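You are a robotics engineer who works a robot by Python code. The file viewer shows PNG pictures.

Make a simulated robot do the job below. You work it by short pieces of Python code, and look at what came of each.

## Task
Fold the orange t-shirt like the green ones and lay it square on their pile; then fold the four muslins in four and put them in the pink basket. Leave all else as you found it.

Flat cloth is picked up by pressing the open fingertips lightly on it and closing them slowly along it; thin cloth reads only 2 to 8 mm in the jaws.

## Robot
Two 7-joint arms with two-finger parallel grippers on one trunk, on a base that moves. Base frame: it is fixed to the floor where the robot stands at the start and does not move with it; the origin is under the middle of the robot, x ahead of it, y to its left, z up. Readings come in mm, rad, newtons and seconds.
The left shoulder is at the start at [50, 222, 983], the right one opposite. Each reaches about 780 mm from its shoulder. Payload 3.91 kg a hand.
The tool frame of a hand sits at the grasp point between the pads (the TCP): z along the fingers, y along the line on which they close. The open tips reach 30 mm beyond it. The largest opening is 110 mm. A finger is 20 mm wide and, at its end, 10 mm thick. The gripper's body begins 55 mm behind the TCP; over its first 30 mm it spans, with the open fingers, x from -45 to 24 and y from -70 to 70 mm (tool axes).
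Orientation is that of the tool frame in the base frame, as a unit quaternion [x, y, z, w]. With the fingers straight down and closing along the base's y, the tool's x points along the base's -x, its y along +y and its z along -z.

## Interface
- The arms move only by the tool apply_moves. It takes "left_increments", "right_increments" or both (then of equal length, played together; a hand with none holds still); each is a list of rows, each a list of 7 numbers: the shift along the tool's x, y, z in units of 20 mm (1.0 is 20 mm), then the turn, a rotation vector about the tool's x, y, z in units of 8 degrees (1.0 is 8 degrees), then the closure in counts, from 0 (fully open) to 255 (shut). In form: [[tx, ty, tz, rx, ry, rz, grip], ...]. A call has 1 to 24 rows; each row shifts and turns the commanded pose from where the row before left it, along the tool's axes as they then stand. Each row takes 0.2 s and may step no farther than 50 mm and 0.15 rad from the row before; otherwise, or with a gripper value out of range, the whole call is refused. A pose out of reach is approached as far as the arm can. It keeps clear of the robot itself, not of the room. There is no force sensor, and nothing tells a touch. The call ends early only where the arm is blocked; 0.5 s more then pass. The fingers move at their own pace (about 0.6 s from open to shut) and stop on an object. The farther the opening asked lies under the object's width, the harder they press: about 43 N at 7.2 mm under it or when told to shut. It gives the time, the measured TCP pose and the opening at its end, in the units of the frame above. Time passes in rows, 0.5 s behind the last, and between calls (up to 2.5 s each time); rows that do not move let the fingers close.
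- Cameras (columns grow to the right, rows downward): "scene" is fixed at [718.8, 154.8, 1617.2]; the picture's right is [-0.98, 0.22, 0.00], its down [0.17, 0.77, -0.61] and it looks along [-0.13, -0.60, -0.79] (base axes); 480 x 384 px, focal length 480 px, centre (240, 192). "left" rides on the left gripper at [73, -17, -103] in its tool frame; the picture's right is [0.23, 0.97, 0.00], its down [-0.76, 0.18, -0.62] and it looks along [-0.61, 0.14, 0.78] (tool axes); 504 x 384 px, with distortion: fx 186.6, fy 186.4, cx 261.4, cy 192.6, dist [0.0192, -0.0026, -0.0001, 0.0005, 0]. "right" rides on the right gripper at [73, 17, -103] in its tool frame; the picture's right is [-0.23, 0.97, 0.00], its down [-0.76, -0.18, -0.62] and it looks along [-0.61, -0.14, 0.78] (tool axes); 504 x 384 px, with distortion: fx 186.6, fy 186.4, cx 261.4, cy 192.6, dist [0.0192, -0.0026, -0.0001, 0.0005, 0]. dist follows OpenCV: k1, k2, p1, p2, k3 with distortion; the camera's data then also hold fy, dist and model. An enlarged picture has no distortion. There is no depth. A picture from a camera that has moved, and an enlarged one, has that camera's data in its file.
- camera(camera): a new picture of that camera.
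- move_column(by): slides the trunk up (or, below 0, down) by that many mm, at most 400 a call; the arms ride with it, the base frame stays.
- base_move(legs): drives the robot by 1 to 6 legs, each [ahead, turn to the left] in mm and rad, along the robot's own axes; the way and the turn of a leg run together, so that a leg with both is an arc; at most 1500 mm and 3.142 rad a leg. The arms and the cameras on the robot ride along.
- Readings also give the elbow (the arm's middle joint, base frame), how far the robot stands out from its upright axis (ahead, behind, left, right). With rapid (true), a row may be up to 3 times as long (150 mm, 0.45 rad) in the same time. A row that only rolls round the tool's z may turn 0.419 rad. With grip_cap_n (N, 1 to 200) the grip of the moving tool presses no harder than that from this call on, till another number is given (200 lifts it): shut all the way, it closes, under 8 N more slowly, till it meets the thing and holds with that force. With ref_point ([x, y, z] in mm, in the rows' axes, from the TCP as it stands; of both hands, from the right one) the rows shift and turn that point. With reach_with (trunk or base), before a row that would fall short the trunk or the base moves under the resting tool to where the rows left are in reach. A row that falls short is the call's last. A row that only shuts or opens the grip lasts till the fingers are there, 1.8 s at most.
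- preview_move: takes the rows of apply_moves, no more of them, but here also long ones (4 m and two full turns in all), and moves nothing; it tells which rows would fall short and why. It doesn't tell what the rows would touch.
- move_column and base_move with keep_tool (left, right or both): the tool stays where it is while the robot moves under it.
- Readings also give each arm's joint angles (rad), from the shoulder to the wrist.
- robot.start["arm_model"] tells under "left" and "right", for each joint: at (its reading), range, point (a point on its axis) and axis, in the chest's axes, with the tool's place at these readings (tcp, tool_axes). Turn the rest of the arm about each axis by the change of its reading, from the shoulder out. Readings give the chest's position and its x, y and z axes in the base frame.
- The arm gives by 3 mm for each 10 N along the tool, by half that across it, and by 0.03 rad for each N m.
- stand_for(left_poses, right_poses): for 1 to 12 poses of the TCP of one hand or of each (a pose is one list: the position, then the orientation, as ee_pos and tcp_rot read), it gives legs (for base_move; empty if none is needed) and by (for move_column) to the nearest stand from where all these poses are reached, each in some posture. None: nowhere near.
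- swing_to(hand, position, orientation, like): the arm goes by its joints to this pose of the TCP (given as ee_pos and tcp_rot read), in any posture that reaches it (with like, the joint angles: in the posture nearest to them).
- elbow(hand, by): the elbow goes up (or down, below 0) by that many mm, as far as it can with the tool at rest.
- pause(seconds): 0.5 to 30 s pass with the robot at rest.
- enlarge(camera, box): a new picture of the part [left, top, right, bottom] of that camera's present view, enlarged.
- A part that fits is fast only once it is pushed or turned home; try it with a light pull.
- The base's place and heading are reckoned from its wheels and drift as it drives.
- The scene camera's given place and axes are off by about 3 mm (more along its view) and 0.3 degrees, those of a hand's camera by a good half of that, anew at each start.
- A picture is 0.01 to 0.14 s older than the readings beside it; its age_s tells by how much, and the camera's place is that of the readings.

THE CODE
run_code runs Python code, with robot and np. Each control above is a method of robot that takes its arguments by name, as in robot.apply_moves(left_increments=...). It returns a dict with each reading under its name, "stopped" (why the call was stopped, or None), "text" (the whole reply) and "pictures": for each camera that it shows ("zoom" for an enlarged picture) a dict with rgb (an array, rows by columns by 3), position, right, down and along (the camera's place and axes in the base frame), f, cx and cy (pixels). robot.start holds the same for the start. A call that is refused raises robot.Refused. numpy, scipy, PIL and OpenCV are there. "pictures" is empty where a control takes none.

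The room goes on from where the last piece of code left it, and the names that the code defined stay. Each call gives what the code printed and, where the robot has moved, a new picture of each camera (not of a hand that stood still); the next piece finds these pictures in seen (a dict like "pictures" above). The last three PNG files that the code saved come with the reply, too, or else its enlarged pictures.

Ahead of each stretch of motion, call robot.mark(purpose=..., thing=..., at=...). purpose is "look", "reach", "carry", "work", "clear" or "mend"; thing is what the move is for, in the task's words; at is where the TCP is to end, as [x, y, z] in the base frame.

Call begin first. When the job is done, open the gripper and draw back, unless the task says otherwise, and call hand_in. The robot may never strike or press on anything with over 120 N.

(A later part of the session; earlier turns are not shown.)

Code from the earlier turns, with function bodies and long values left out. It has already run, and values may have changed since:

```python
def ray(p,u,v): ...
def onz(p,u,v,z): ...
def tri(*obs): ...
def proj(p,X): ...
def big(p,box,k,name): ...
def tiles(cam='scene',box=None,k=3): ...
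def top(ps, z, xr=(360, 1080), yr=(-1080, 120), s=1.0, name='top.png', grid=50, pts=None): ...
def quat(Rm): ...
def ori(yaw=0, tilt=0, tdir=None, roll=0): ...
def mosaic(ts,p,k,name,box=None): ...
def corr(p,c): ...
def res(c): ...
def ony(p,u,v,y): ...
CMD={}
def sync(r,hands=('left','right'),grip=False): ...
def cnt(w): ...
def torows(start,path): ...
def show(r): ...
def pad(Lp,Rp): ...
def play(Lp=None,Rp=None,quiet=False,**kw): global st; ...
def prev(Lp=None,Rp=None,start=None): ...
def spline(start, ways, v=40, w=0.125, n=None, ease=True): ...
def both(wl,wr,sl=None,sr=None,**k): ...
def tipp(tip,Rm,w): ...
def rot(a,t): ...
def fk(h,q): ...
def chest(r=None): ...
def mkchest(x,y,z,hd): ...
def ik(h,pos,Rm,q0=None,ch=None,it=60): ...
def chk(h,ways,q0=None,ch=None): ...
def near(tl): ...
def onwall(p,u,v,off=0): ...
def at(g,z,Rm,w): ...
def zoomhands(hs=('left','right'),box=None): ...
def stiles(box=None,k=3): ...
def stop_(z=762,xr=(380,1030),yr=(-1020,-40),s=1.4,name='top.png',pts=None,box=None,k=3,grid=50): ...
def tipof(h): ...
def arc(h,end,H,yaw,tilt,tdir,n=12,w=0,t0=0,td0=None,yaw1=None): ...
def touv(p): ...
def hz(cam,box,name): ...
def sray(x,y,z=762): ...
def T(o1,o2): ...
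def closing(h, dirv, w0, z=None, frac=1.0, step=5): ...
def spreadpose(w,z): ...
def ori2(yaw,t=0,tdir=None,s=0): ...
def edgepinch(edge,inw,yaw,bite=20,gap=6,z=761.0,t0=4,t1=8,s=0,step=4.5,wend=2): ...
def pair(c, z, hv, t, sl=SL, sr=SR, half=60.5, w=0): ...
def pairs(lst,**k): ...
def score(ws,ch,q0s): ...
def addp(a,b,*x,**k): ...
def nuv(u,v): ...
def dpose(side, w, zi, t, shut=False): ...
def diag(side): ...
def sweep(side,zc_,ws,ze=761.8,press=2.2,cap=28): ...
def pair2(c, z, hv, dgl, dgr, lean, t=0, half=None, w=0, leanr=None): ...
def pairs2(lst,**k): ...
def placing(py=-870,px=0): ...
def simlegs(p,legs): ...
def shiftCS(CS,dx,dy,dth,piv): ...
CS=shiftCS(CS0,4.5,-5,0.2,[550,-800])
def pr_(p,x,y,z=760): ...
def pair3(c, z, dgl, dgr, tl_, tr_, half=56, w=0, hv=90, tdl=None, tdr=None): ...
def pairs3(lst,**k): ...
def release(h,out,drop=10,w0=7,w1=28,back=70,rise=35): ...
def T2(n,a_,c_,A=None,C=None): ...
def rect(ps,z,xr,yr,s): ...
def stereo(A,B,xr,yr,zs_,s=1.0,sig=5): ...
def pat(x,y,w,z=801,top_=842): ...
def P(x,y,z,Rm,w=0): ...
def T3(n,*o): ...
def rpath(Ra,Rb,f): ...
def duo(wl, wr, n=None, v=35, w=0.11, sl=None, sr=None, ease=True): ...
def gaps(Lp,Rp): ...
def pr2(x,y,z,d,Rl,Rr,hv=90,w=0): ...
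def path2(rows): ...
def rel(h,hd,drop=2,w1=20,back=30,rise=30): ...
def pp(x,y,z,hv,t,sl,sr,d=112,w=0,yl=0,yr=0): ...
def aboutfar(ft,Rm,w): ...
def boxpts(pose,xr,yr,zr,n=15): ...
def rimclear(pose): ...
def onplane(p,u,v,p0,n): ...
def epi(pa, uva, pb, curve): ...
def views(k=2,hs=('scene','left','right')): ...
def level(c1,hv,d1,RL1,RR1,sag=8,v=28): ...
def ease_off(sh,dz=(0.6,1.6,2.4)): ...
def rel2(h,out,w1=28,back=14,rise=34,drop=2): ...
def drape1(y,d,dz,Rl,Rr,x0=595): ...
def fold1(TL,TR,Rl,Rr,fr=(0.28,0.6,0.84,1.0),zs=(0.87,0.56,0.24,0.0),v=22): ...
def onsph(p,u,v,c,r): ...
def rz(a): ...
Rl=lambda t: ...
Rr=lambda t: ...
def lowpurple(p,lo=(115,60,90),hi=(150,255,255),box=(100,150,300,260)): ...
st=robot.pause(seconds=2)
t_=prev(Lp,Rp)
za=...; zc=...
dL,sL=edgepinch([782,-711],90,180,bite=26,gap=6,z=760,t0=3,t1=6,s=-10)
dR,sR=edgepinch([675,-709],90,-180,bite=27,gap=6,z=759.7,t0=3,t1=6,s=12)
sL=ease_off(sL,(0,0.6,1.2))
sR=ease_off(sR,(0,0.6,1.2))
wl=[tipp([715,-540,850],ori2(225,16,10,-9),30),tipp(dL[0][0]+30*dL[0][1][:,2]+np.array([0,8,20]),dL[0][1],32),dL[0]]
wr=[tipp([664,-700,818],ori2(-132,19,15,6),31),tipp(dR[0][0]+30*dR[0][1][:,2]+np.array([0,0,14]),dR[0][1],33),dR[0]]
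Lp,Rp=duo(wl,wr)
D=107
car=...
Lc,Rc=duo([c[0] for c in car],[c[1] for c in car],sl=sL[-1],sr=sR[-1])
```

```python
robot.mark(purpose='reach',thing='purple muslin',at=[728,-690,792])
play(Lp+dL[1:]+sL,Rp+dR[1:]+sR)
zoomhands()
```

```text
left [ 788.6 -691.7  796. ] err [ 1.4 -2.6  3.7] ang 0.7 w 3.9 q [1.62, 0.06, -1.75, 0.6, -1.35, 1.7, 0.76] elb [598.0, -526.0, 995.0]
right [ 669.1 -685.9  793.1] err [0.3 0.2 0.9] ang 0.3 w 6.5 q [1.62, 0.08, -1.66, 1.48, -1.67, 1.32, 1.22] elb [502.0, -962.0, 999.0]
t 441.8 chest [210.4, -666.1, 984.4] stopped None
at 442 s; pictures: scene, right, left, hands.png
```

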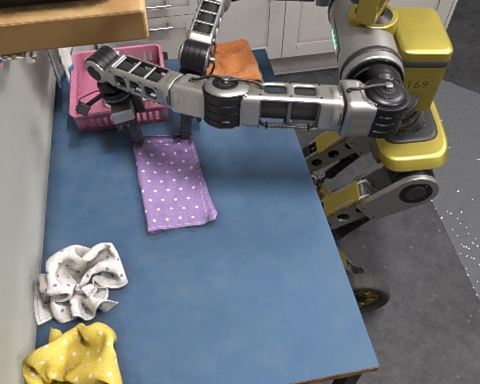

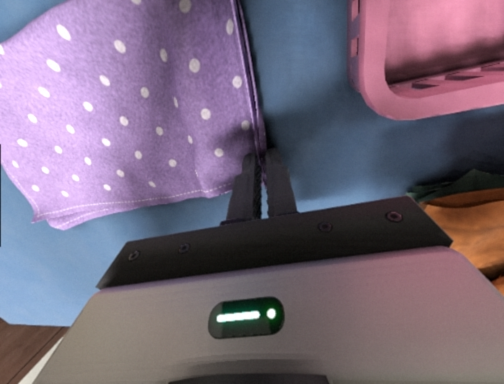

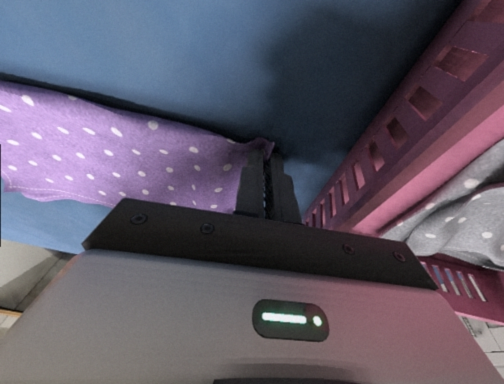

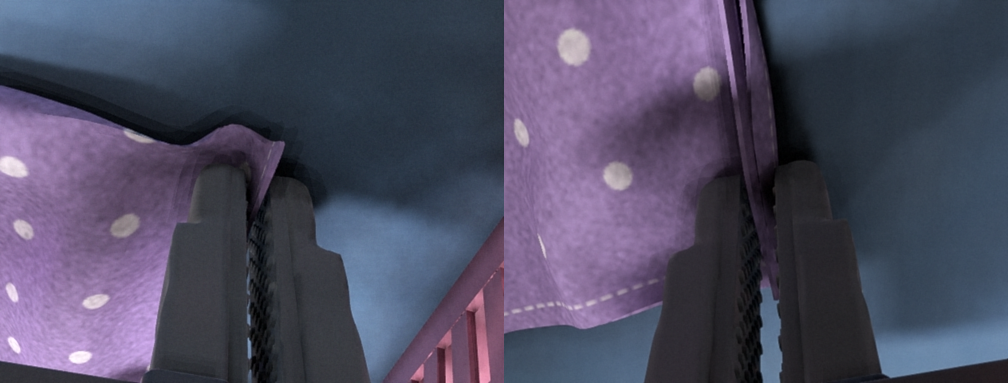

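```python
robot.mark(purpose='carry',thing='purple muslin',at=[722,-662,850])
def up(h,dz,dy=0): return (CMD[h][0]+np.array([0,dy,dz]),CMD[h][1],0)
Lp=[up('left',1.5),up('left',3.5),up('left',7)];Rp=[up('right',1.5),up('right',3.5),up('right',7)]
k=pp(724,-668,822,5,4,-10,13,d=D)
L2,R2=duo([k[0]],[k[1]],sl=Lp[-1],sr=Rp[-1],v=22)
play(Lp+L2,Rp+R2)
za=hz('right',[130,0,390,214],'za.png');zc=corr(hz('scene',[110,100,250,240],'zc.png'),CS)
```

```text
left [ 782.3 -662.2  851.5] err [-0.  -1.4  0. ] ang 0.2 w 2.1 q [1.7, 0.32, -1.65, 0.92, -1.26, 1.67, 0.92] elb [604.0, -449.0, 1021.0]
right [ 664.5 -670.3  850.9] err [ 0.7  0.9 -0.3] ang 0.3 w 2.4 q [1.76, -0.04, -1.63, 1.4, -1.6, 1.51, 1.13] elb [503.0, -924.0, 1040.0]
t 443.7 chest [211.0, -666.1, 984.3] stopped None
at 444 s; pictures: scene, right, left, za.png, zc.png
```

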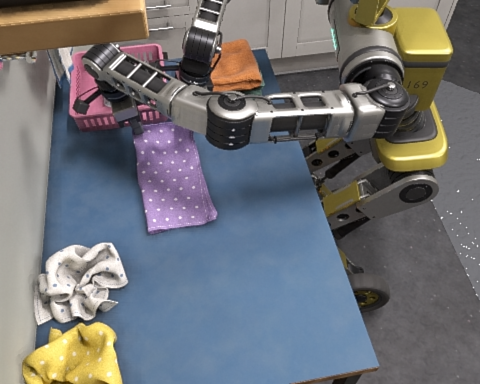

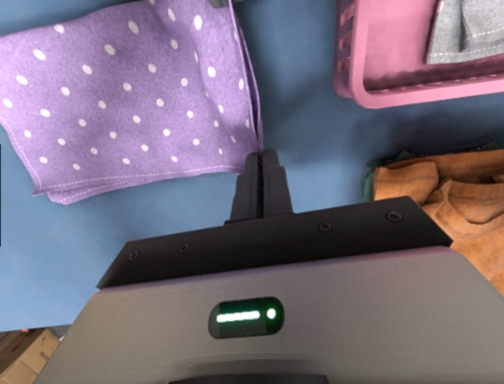

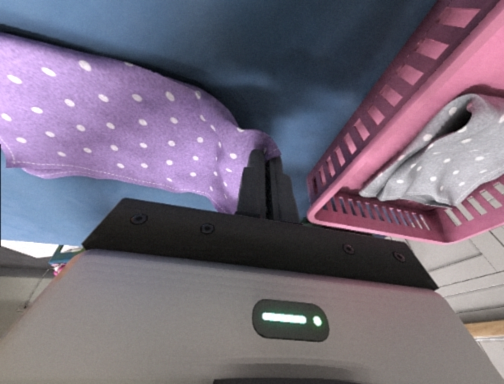

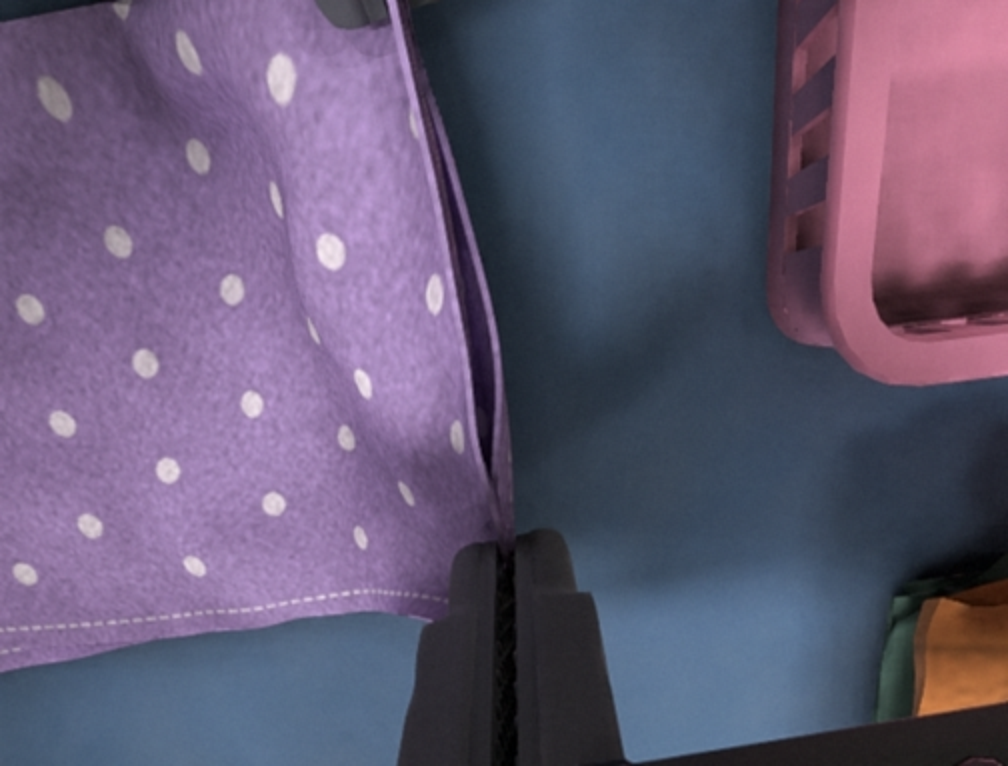

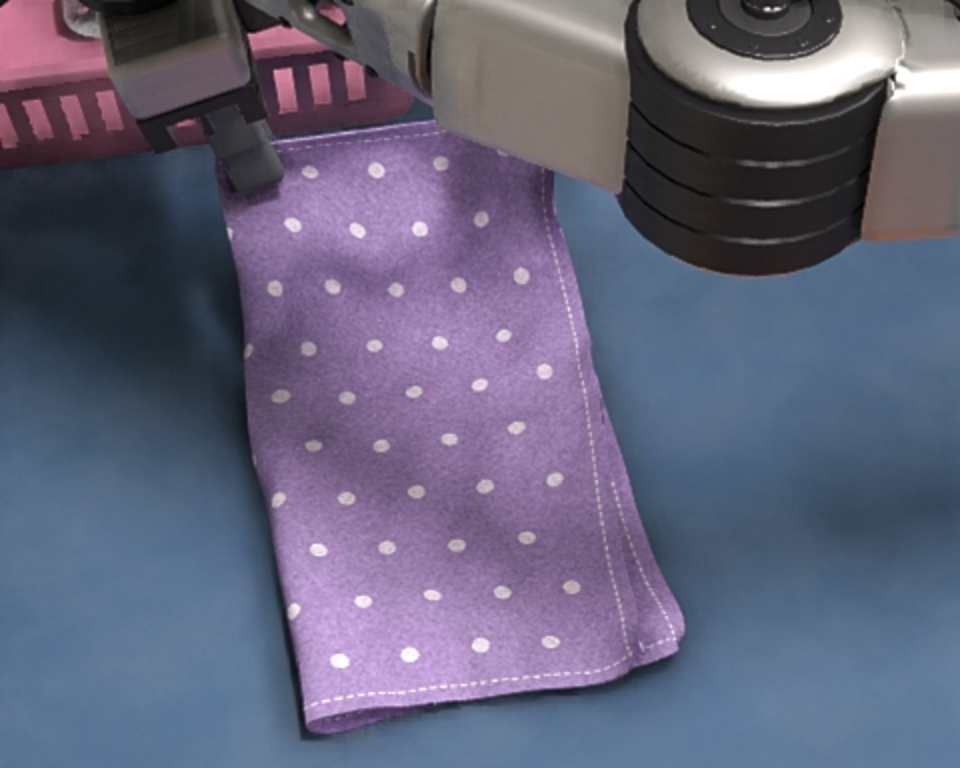

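```python
robot.mark(purpose='carry',thing='purple muslin',at=[730,-876,1130])
D=106
car=[pp(712,-645,900,16,8,-9,15,d=D),pp(700,-640,985,35,17,-8,17,d=D),pp(698,-680,1080,58,28,-9,17,d=D),pp(722,-785,1122,80,36,-11,16,d=D,yl=-4),pp(745,-876,1108,90,38,-13,15,d=D,yl=-8)]
Lc,Rc=duo([c[0] for c in car],[c[1] for c in car],v=28)
print(len(Lc),gaps(Lc,Rc));t_=prev(Lc,Rc);print(t_)
if 'short' not in t_:
    play(Lc,Rc);st=robot.pause(seconds=1.5)
    zc=corr(hz('scene',[70,25,200,135],'zc.png'),CS)
    za=hz('right',[100,0,330,200],'za.png')
    zb=hz('left',[80,0,310,200],'zb.png')
```

```text
20 [107, 107, 107, 106, 106, 106, 106, 105, 103, 103, 105, 108, 108, 107, 106, 106, 107, 107, 106, 106]
every row is in reach
left [ 727.6 -817.  1132.3] err [-0.1 -0.7  0.7] ang 0.3 w 2.1 q [2.29, 0.03, -1.65, 1.0, -1.43, 1.46, 2.58] elb [526.0, -521.0, 1178.0]
right [ 728.2 -935.8 1130.4] err [ 1.   1.  -0.4] ang 0.3 w 2.4 q [1.98, 0.56, -1.2, 1.2, -1.51, 1.53, -1.14] elb [413.0, -1085.0, 1094.0]
t 448.4 chest [210.9, -665.8, 984.0] stopped None
at 450 s; pictures: scene, right, left, zc.png, za.png, zb.png
```

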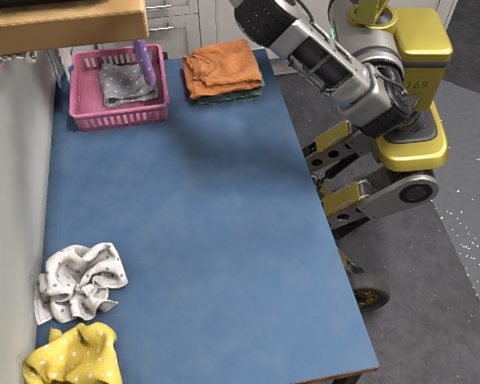

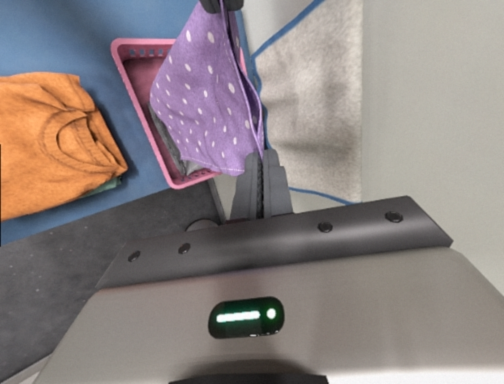

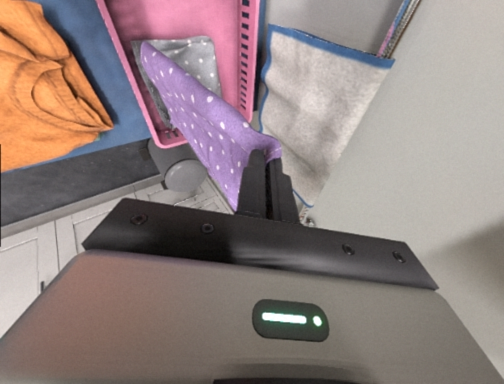

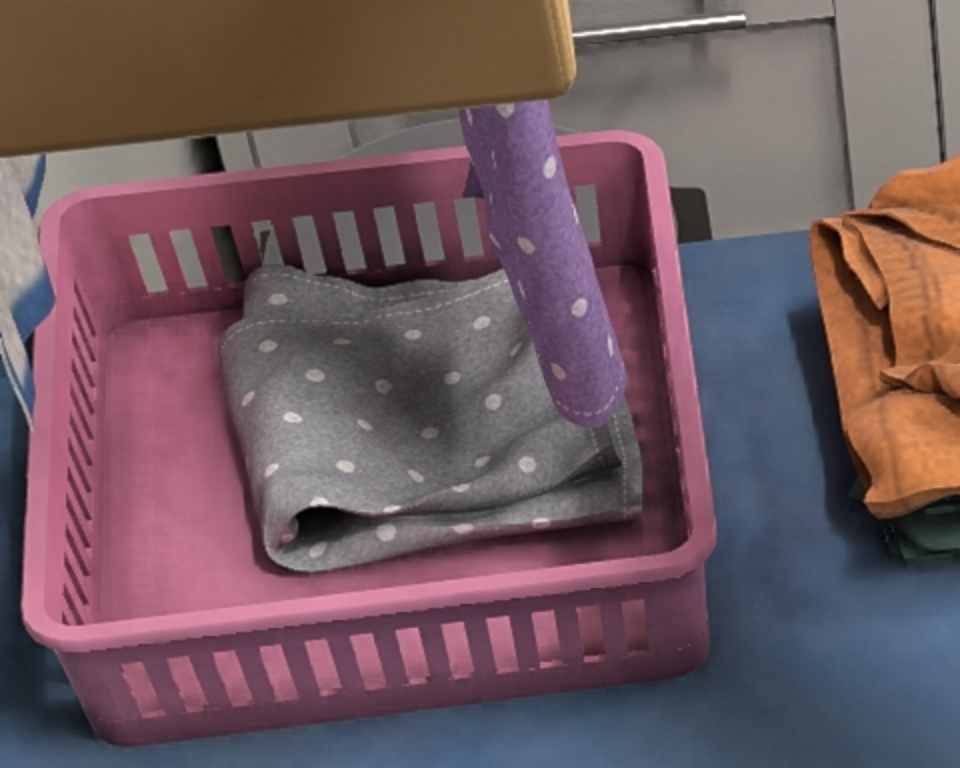

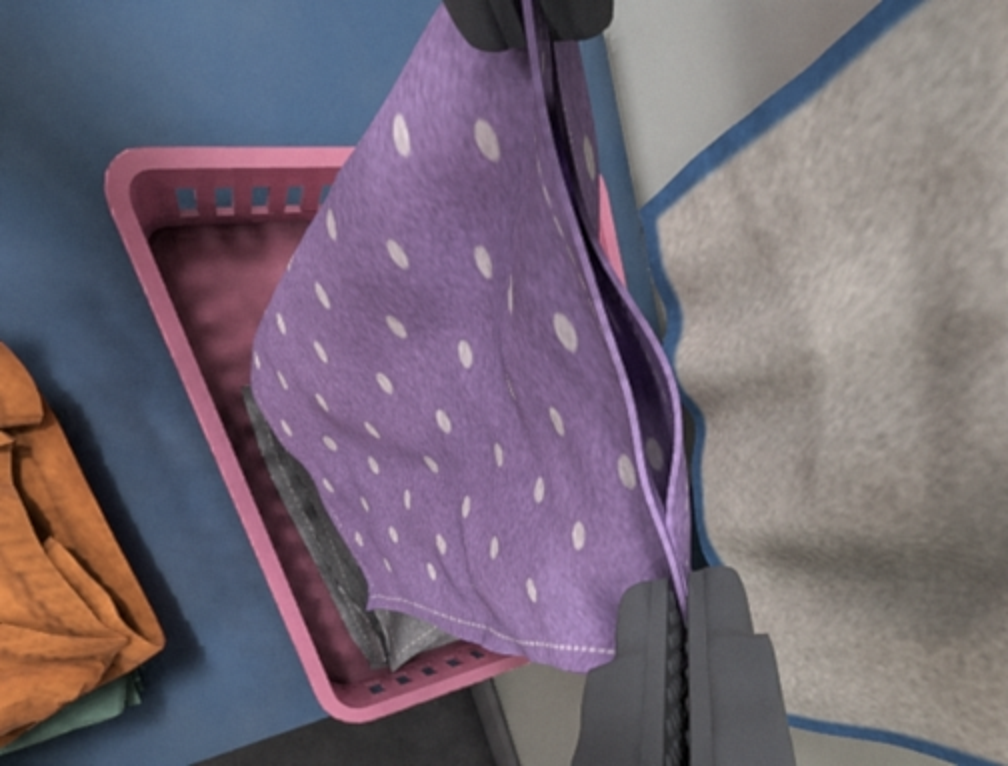

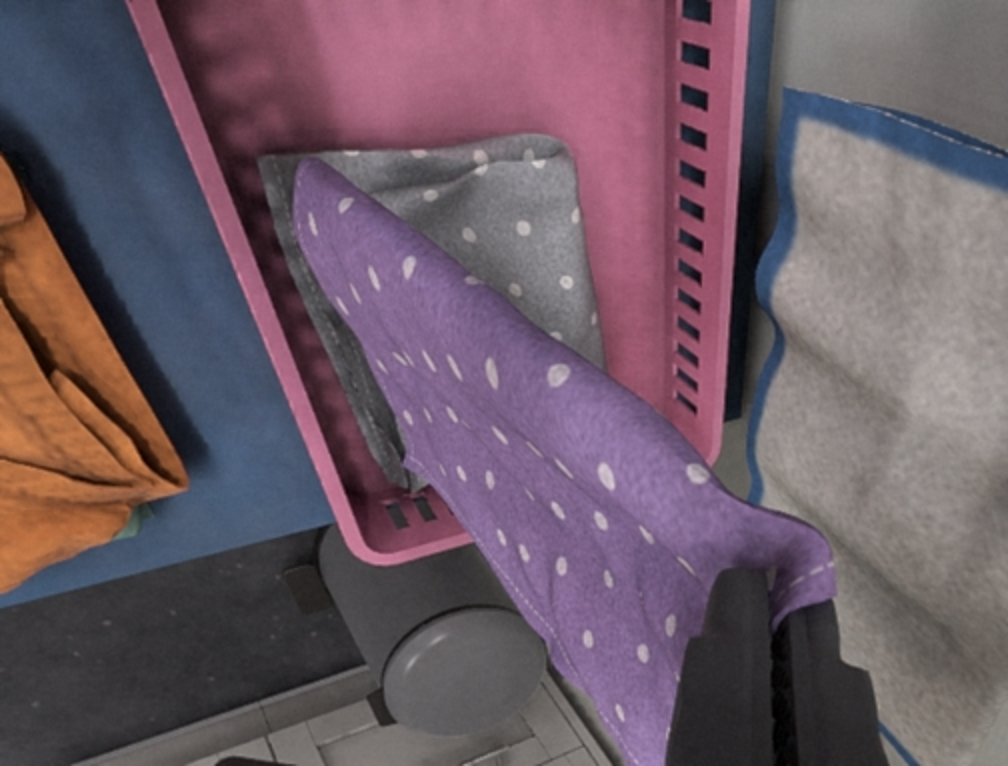

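```python
T3('fold low',(zc,(595,428)),(zb,(310,158)))
T3('free low',(zb,(403,462)),(za,(367,608)))
T3('grey NL',(zc,(641,518)),(zb,(258,157)))
T3('grey top NL',(zc,(620,466)),(zb,(300,165)))
T3('grey loop top',(zc,(318,503)),(zb,(540,162)))
T3('grey NR',(zb,(408,490)),(za,(390,672)))
print(onsph(zc,595,428,tipof('left'),272),onsph(za,367,608,tipof('right'),276))
```

```text
fold low [ 735.9 -814.7  824.2] [0.4, 0.4]
free low [ 735.  -942.5  819. ] [0.0, 0.0]
grey NL [ 725.4 -826.8  769.4] [0.5, 0.5]
grey top NL [ 732.5 -822.   800.3] [3.4, 3.4]
grey loop top [ 839.2 -830.   794.9] [0.4, 0.4]
grey NR [ 740.9 -988.3  771.3] [0.3, 0.3]
([array([ 731.2, -562.5, 1031. ]), array([ 735.2, -798.6,  837.3])], 225.1) ([array([ 648.3, -876.3, 1361.1]), array([ 732.9, -940.8,  832.5])], 59.2)
at 450 s; pictures: none, as the robot has not moved
```

```python
robot.mark(purpose='work',thing='purple muslin',at=[862,-888,938])
ks=[pp(730,-886,1082,90,37,-13,15,d=D,yl=-8),pp(770,-887,1054,90,37,-13,15,d=D,yl=-8),pp(828,-888,992,90,38,-13,15,d=D,yl=-8),pp(880,-888,916,90,39,-13,15,d=D,yl=-8)]
Lc,Rc=duo([c[0] for c in ks],[c[1] for c in ks],v=22)
t_=prev(Lc,Rc);print(len(Lc),t_)
if 'short' not in t_:
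    play(Lc,Rc)
    zc=corr(hz('scene',[60,25,190,135],'zc.png'),CS)
    za=hz('right',[20,0,330,230],'za.png')
    zb=hz('left',[0,0,310,230],'zb.png')
```

```text
13 every row is in reach
left [ 861.8 -829.8  939.4] err [-0.5 -1.5  0.1] ang 0.3 w 2.1 q [1.87, -0.05, -1.81, 0.75, -1.62, 1.08, 2.44] elb [578.0, -556.0, 1065.0]
right [ 862.  -947.1  937.5] err [ 0.2  1.7 -1. ] ang 0.2 w 2.4 q [1.63, 0.36, -1.27, 0.82, -1.62, 1.13, -1.46] elb [471.0, -1039.0, 1007.0]
t 452.9 chest [210.8, -665.9, 984.0] stopped None
at 453 s; pictures: scene, right, left, zc.png, za.png, zb.png
```

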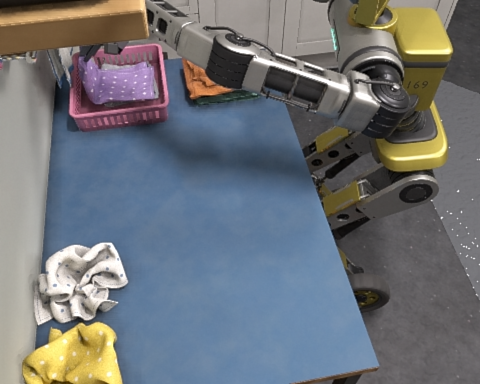

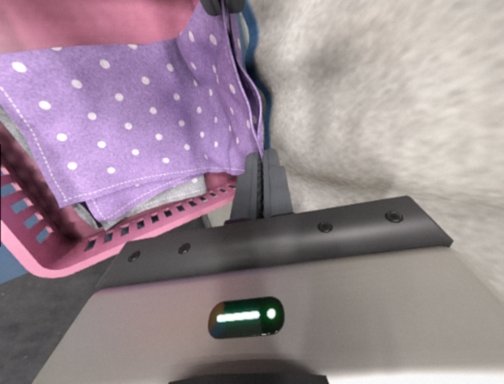

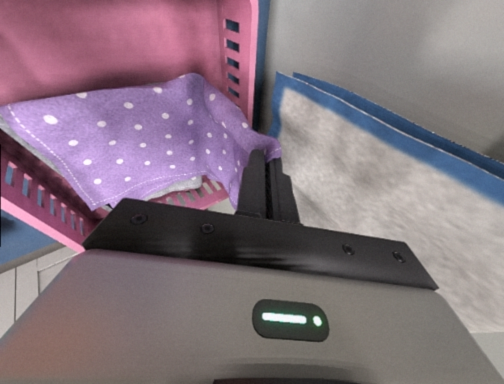

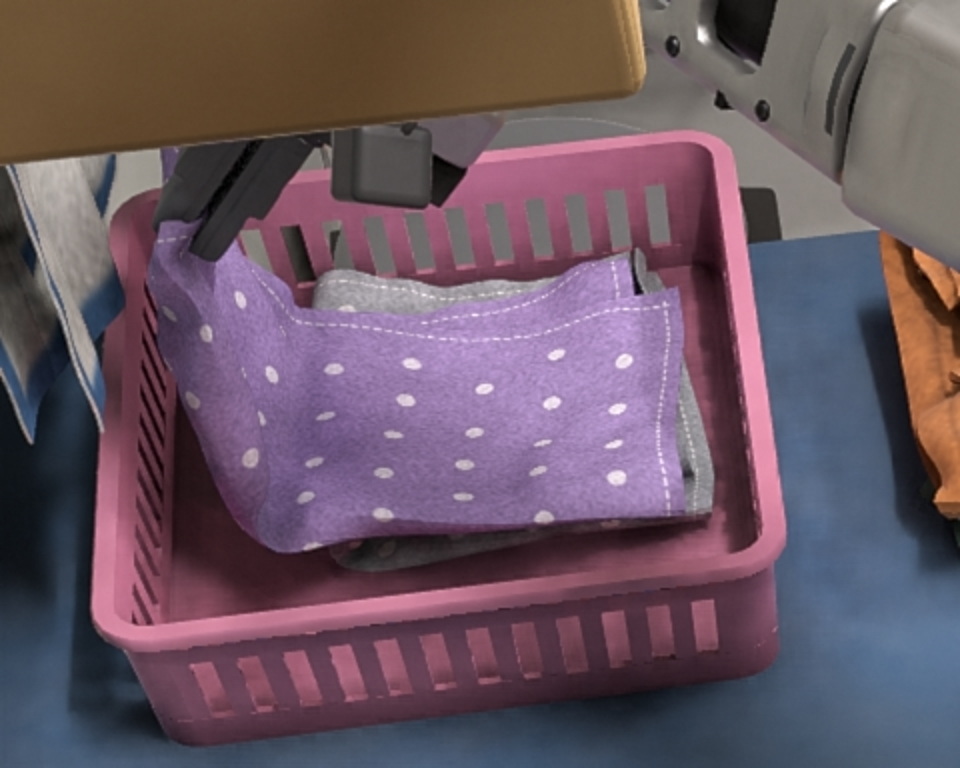

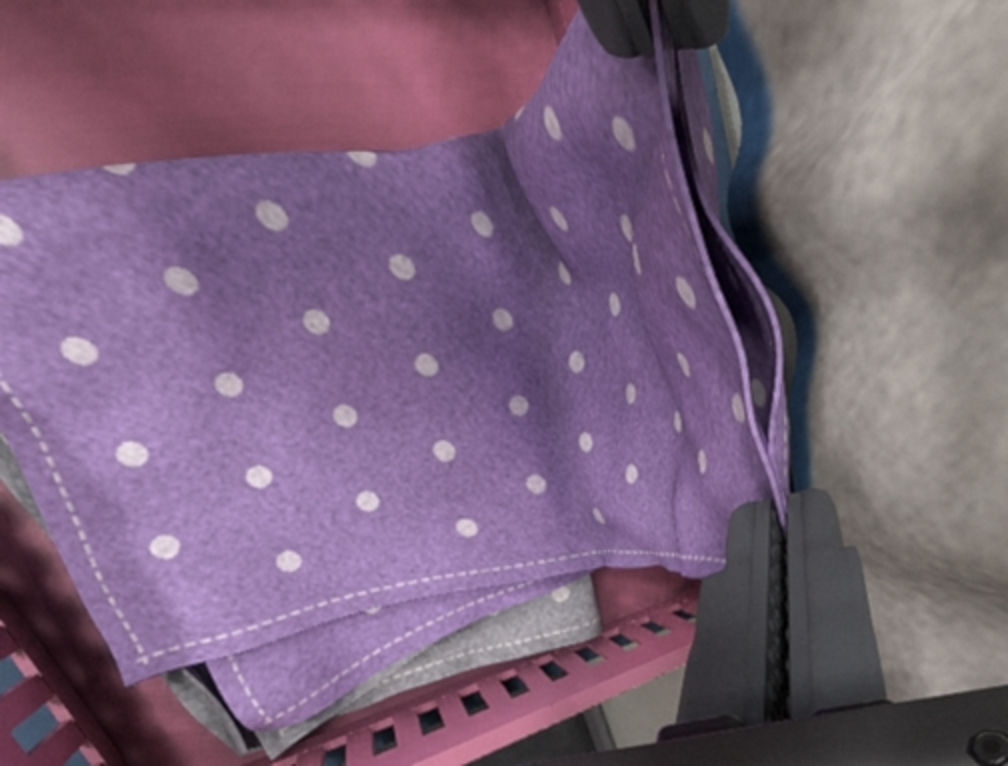

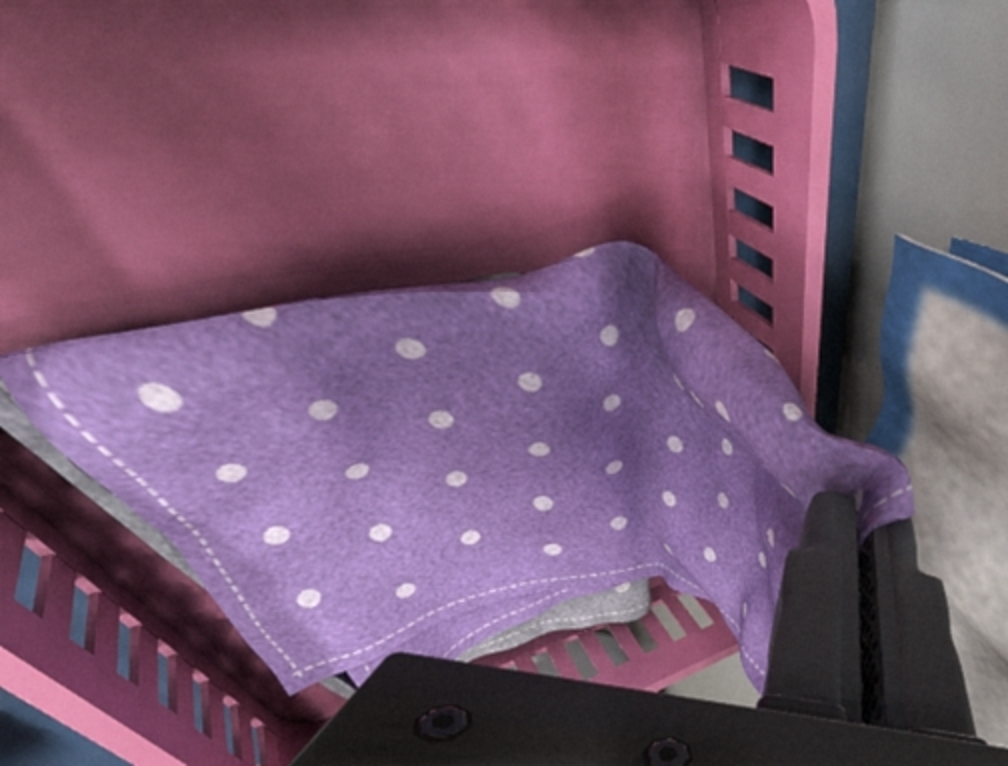

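```python
T3('NR top',(zc,(679,288)),(za,(127,686)),(zb,(289,695)))
T3('NR low',(zc,(628,255)),(za,(255,730)))
T3('NL st',(zc,(667,515)),(zb,(29,352)))
T3('dotNL',(zc,(616,478)),(zb,(160,397)))
T3('dotNR',(zc,(624,360)),(za,(164,546)))
T3('dotmid',(zc,(463,464)),(zb,(441,419)))
T3('dotfar',(zc,(305,497)),(zb,(609,335)))
print(tipof('left'),tipof('right'))
```

```text
NR top [ 723.6 -947.4  783.7] [1.3, 1.0, 1.5]
NR low [ 742.  -975.2  779.6] [1.8, 1.8]
NL st [ 740.2 -822.1  778.1] [0.6, 0.6]
dotNL [ 756.7 -832.9  789.2] [0.0, 0.0]
dotNR [ 748.7 -911.5  779.7] [0.8, 0.8]
dotmid [ 812.5 -860.1  782.9] [0.4, 0.4]
dotfar [ 868.7 -839.3  795.2] [0.5, 0.5]
[ 880. -835.  916.] [ 880. -941.  916.]
at 453 s; pictures: none, as the robot has not moved
```

```python
robot.mark(purpose='work',thing='purple muslin',at=[742,-890,822])
ks=[pp(846,-888,898,89,34,-13,15,d=D,yl=-8),pp(802,-889,862,88,27,-13,15,d=D,yl=-8),pp(770,-890,824,87,21,-13,15,d=D,yl=-8),pp(749,-890,795,87,16,-13,14,d=D,yl=-8)]
Lc,Rc=duo([c[0] for c in ks],[c[1] for c in ks],v=20)
t_=prev(Lc,Rc);print(len(Lc),t_,rimclear(Lc[-1]),rimclear(Rc[-1]))
if 'short' not in t_:
    play(Lc,Rc)
    zc=corr(hz('scene',[60,25,190,135],'zc.png'),CS)
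    za=hz('right',[150,0,420,214],'za.png')
    zb=hz('left',[150,20,420,214],'zb.png')
```

```text
11 every row is in reach (np.float64(39.9), np.float64(69.8)) (np.float64(38.1), np.float64(46.9))
left [ 744.2 -831.7  823.9] err [-0.8 -1.7  0.5] ang 0.5 w 2.1 q [1.76, 0.08, -1.81, 1.16, -1.47, 1.14, 2.65] elb [596.0, -519.0, 1035.0]
right [ 737.3 -949.2  822.5] err [-0.5  0.6 -0.5] ang 0.1 w 2.4 q [1.5, 0.64, -1.41, 1.35, -1.57, 1.31, -1.08] elb [420.0, -1106.0, 971.0]
t 455.7 chest [210.8, -666.0, 984.3] stopped None
at 456 s; pictures: scene, right, left, zc.png, za.png, zb.png
```

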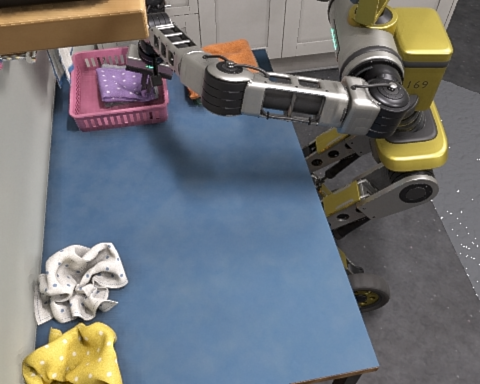

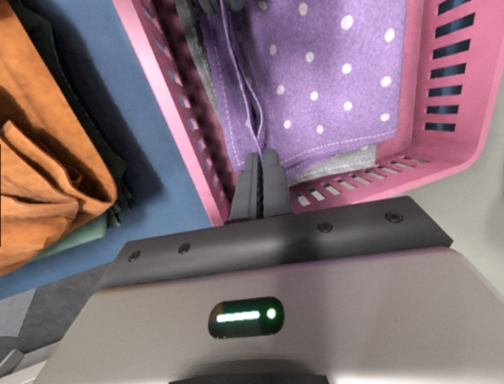

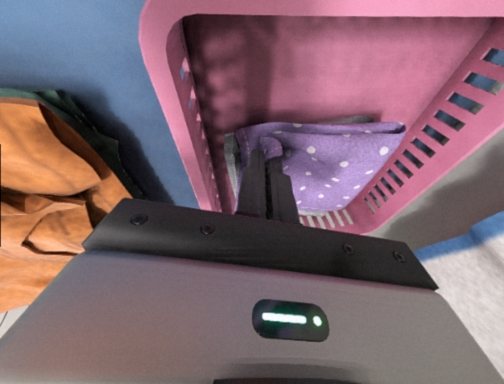

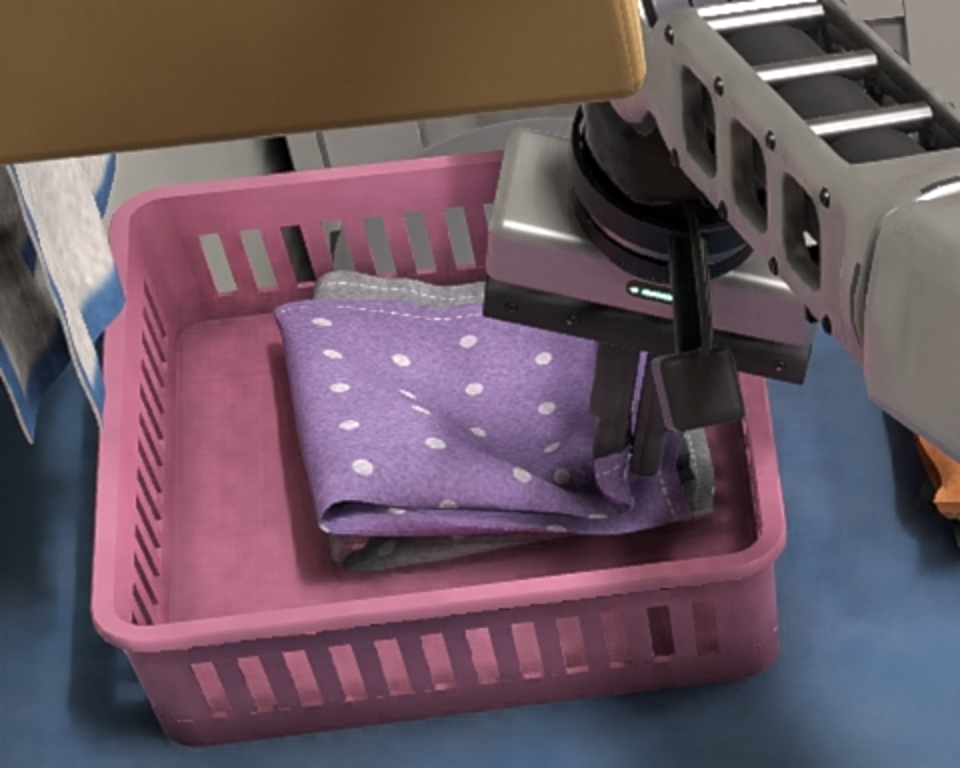

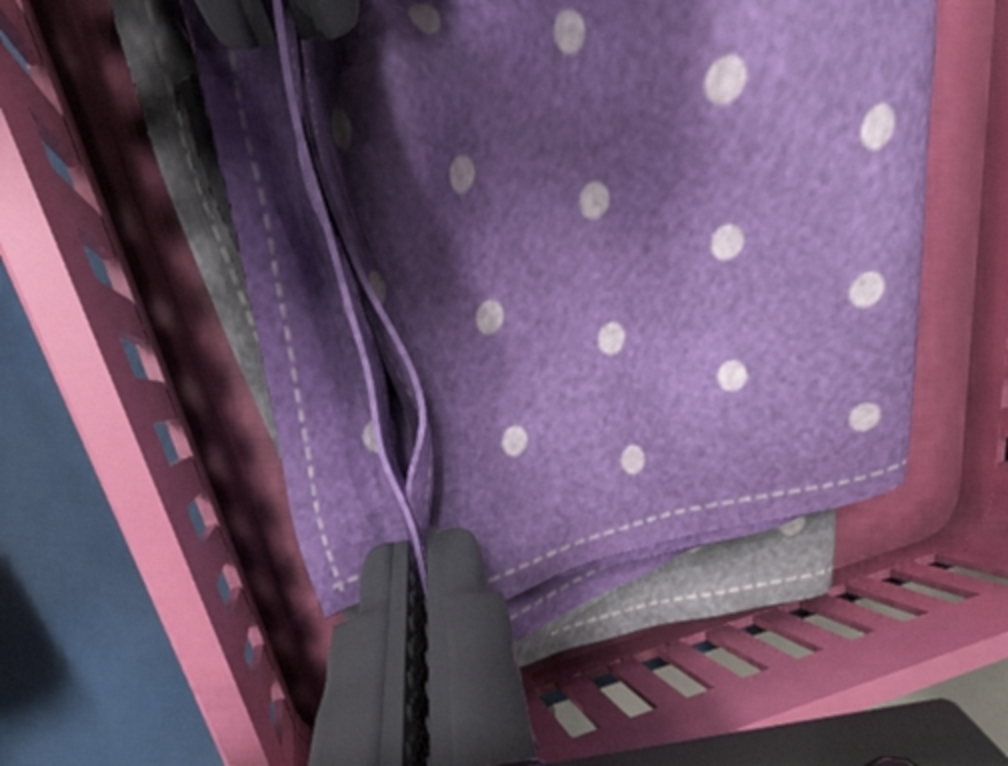

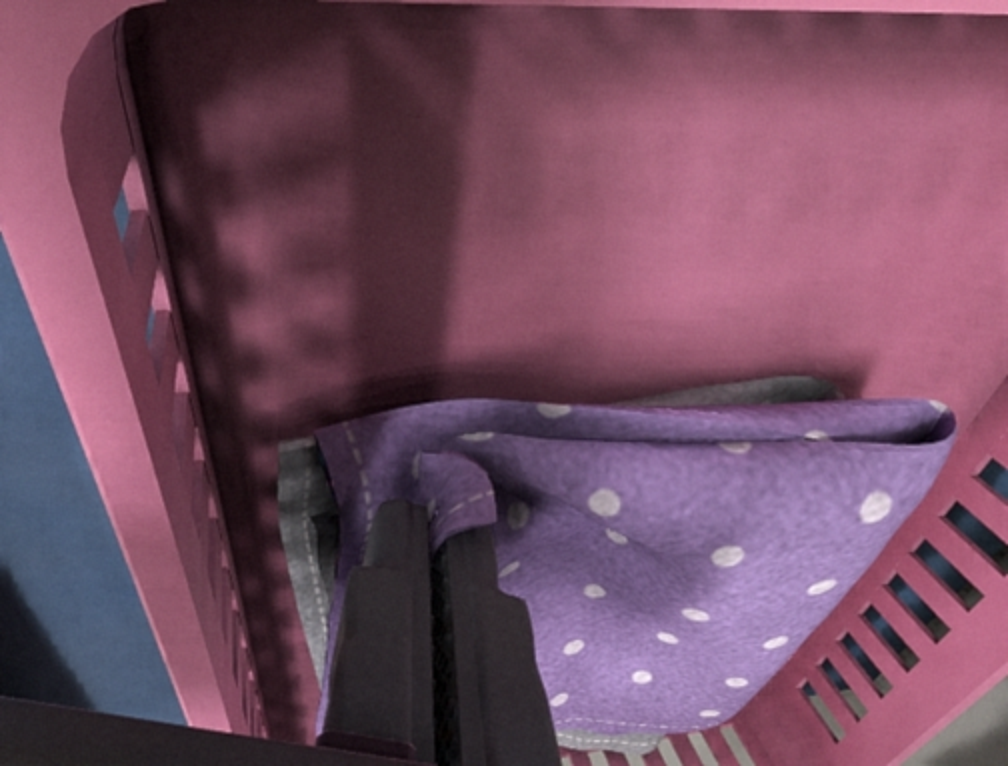

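```python
robot.mark(purpose='clear',thing='purple muslin',at=[722,-890,895])
def basket_release(x,y,z,hv,t0,D,sl=-13,sr=14,yl=-8):
    ks=[pp(x-2,y,z+0.5,hv,t0-4,sl,sr,d=D,yl=yl,w=12),pp(x-4,y,z+1,hv,t0-8,sl,sr,d=D,yl=yl,w=23),pp(x-6,y,z+5,hv,t0-8,sl,sr,d=D,yl=yl,w=24),pp(x-9,y,z+14,hv,t0-8,sl,sr,d=D,yl=yl,w=25),pp(x-13,y,z+30,hv,t0-6,sl,sr,d=D,yl=yl,w=28),pp(x-18,y,z+50,hv,t0-2,sl,sr,d=D,yl=yl,w=30),pp(x-20,y,z+62,hv,t0,sl,sr,d=D,yl=yl,w=30)]
    return [k[0] for k in ks],[k[1] for k in ks]
Lc,Rc=basket_release(749,-890,795,87,16,D)
t_=prev(Lc,Rc);print(t_,[rimclear(p) for p in Rc[:3]])
if 'short' not in t_:
    play(Lc,Rc)
    zc=corr(hz('scene',[60,25,190,135],'zc.png'),CS)
    za=hz('right',[150,0,420,214],'za.png')
    zb=hz('left',[150,20,420,214],'zb.png')
```

```text
every row is in reach [(np.float64(41.7), None), (np.float64(44.6), None), (np.float64(48.6), None)]
left [ 724.1 -831.   886. ] err [-0.9 -1.   0.6] ang 0.5 w 30.2 q [1.87, 0.1, -1.75, 1.23, -1.41, 1.24, 2.68] elb [589.0, -511.0, 1068.0]
right [ 718.  -949.   884.3] err [ 0.2  0.8 -0.7] ang 0.1 w 35.5 q [1.6, 0.68, -1.36, 1.42, -1.52, 1.44, -1.03] elb [412.0, -1115.0, 996.0]
t 458.1 chest [210.9, -665.9, 984.3] stopped None
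at 458 s; pictures: scene, right, left, zc.png, za.png, zb.png
```

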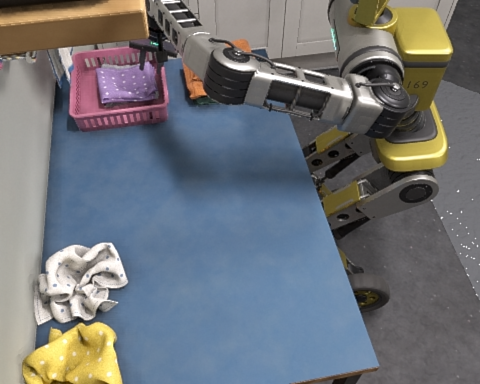

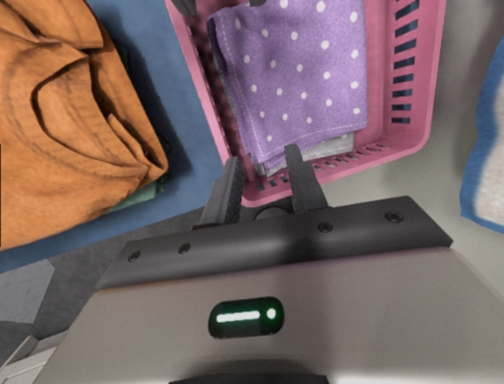

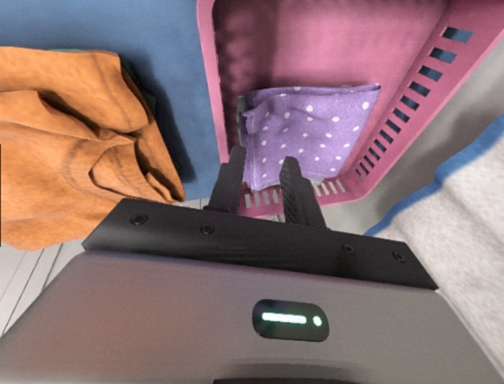

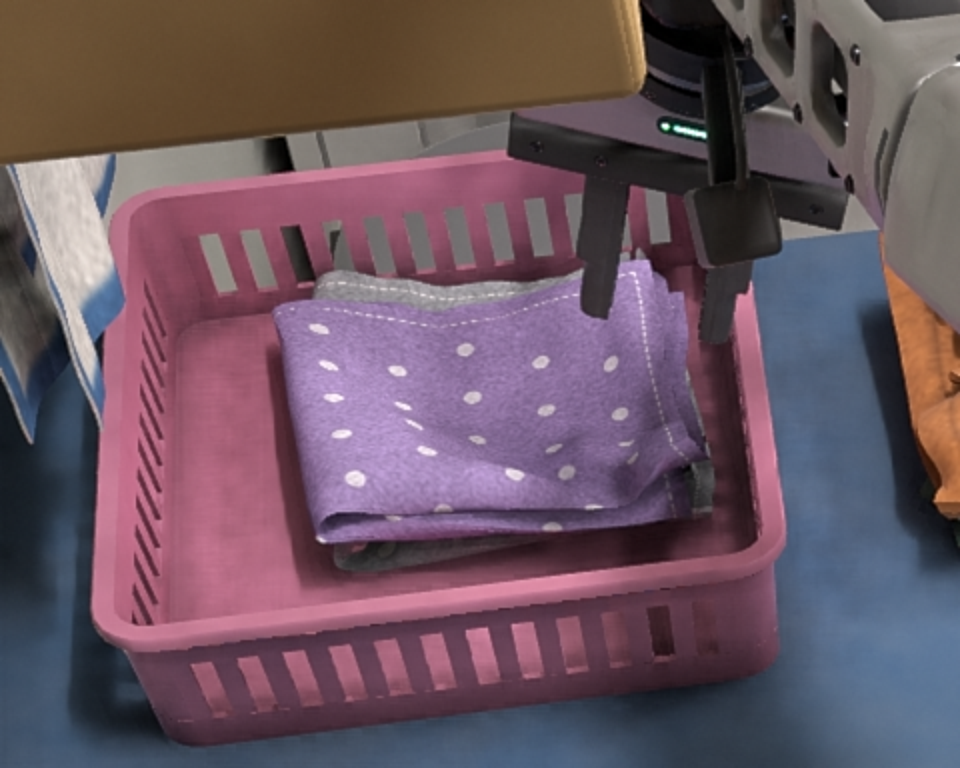

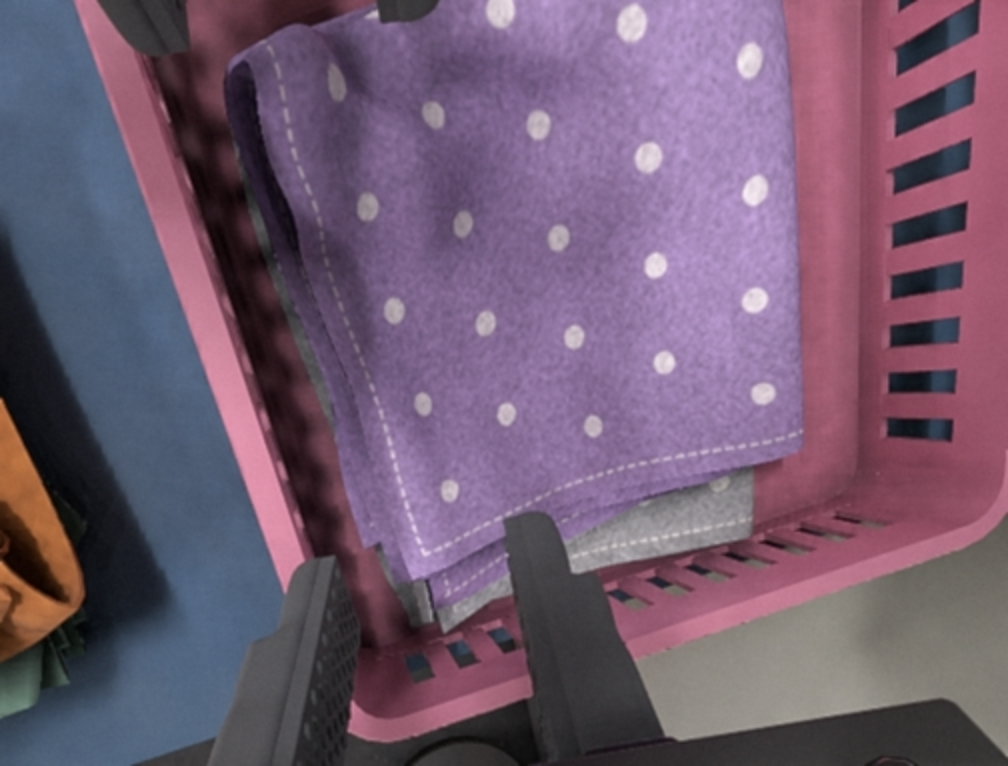

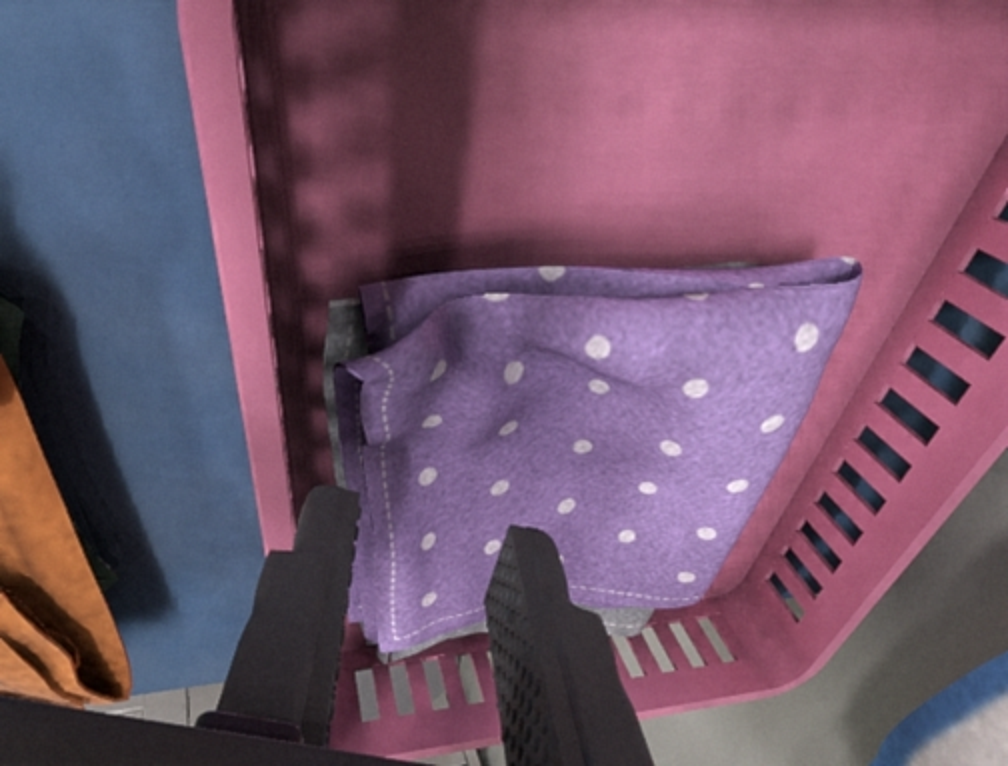

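```python
zw=corr(hz('scene',[25,232,140,332],'zw.png'),CS)
zy=corr(hz('scene',[15,310,135,384],'zy.png'),CS)
top([zw],775,xr=(820,1030),yr=(-450,-230),s=4,name='top.png',grid=20)
```

```text
at 458 s; pictures: zw.png, zy.png, top.png
```

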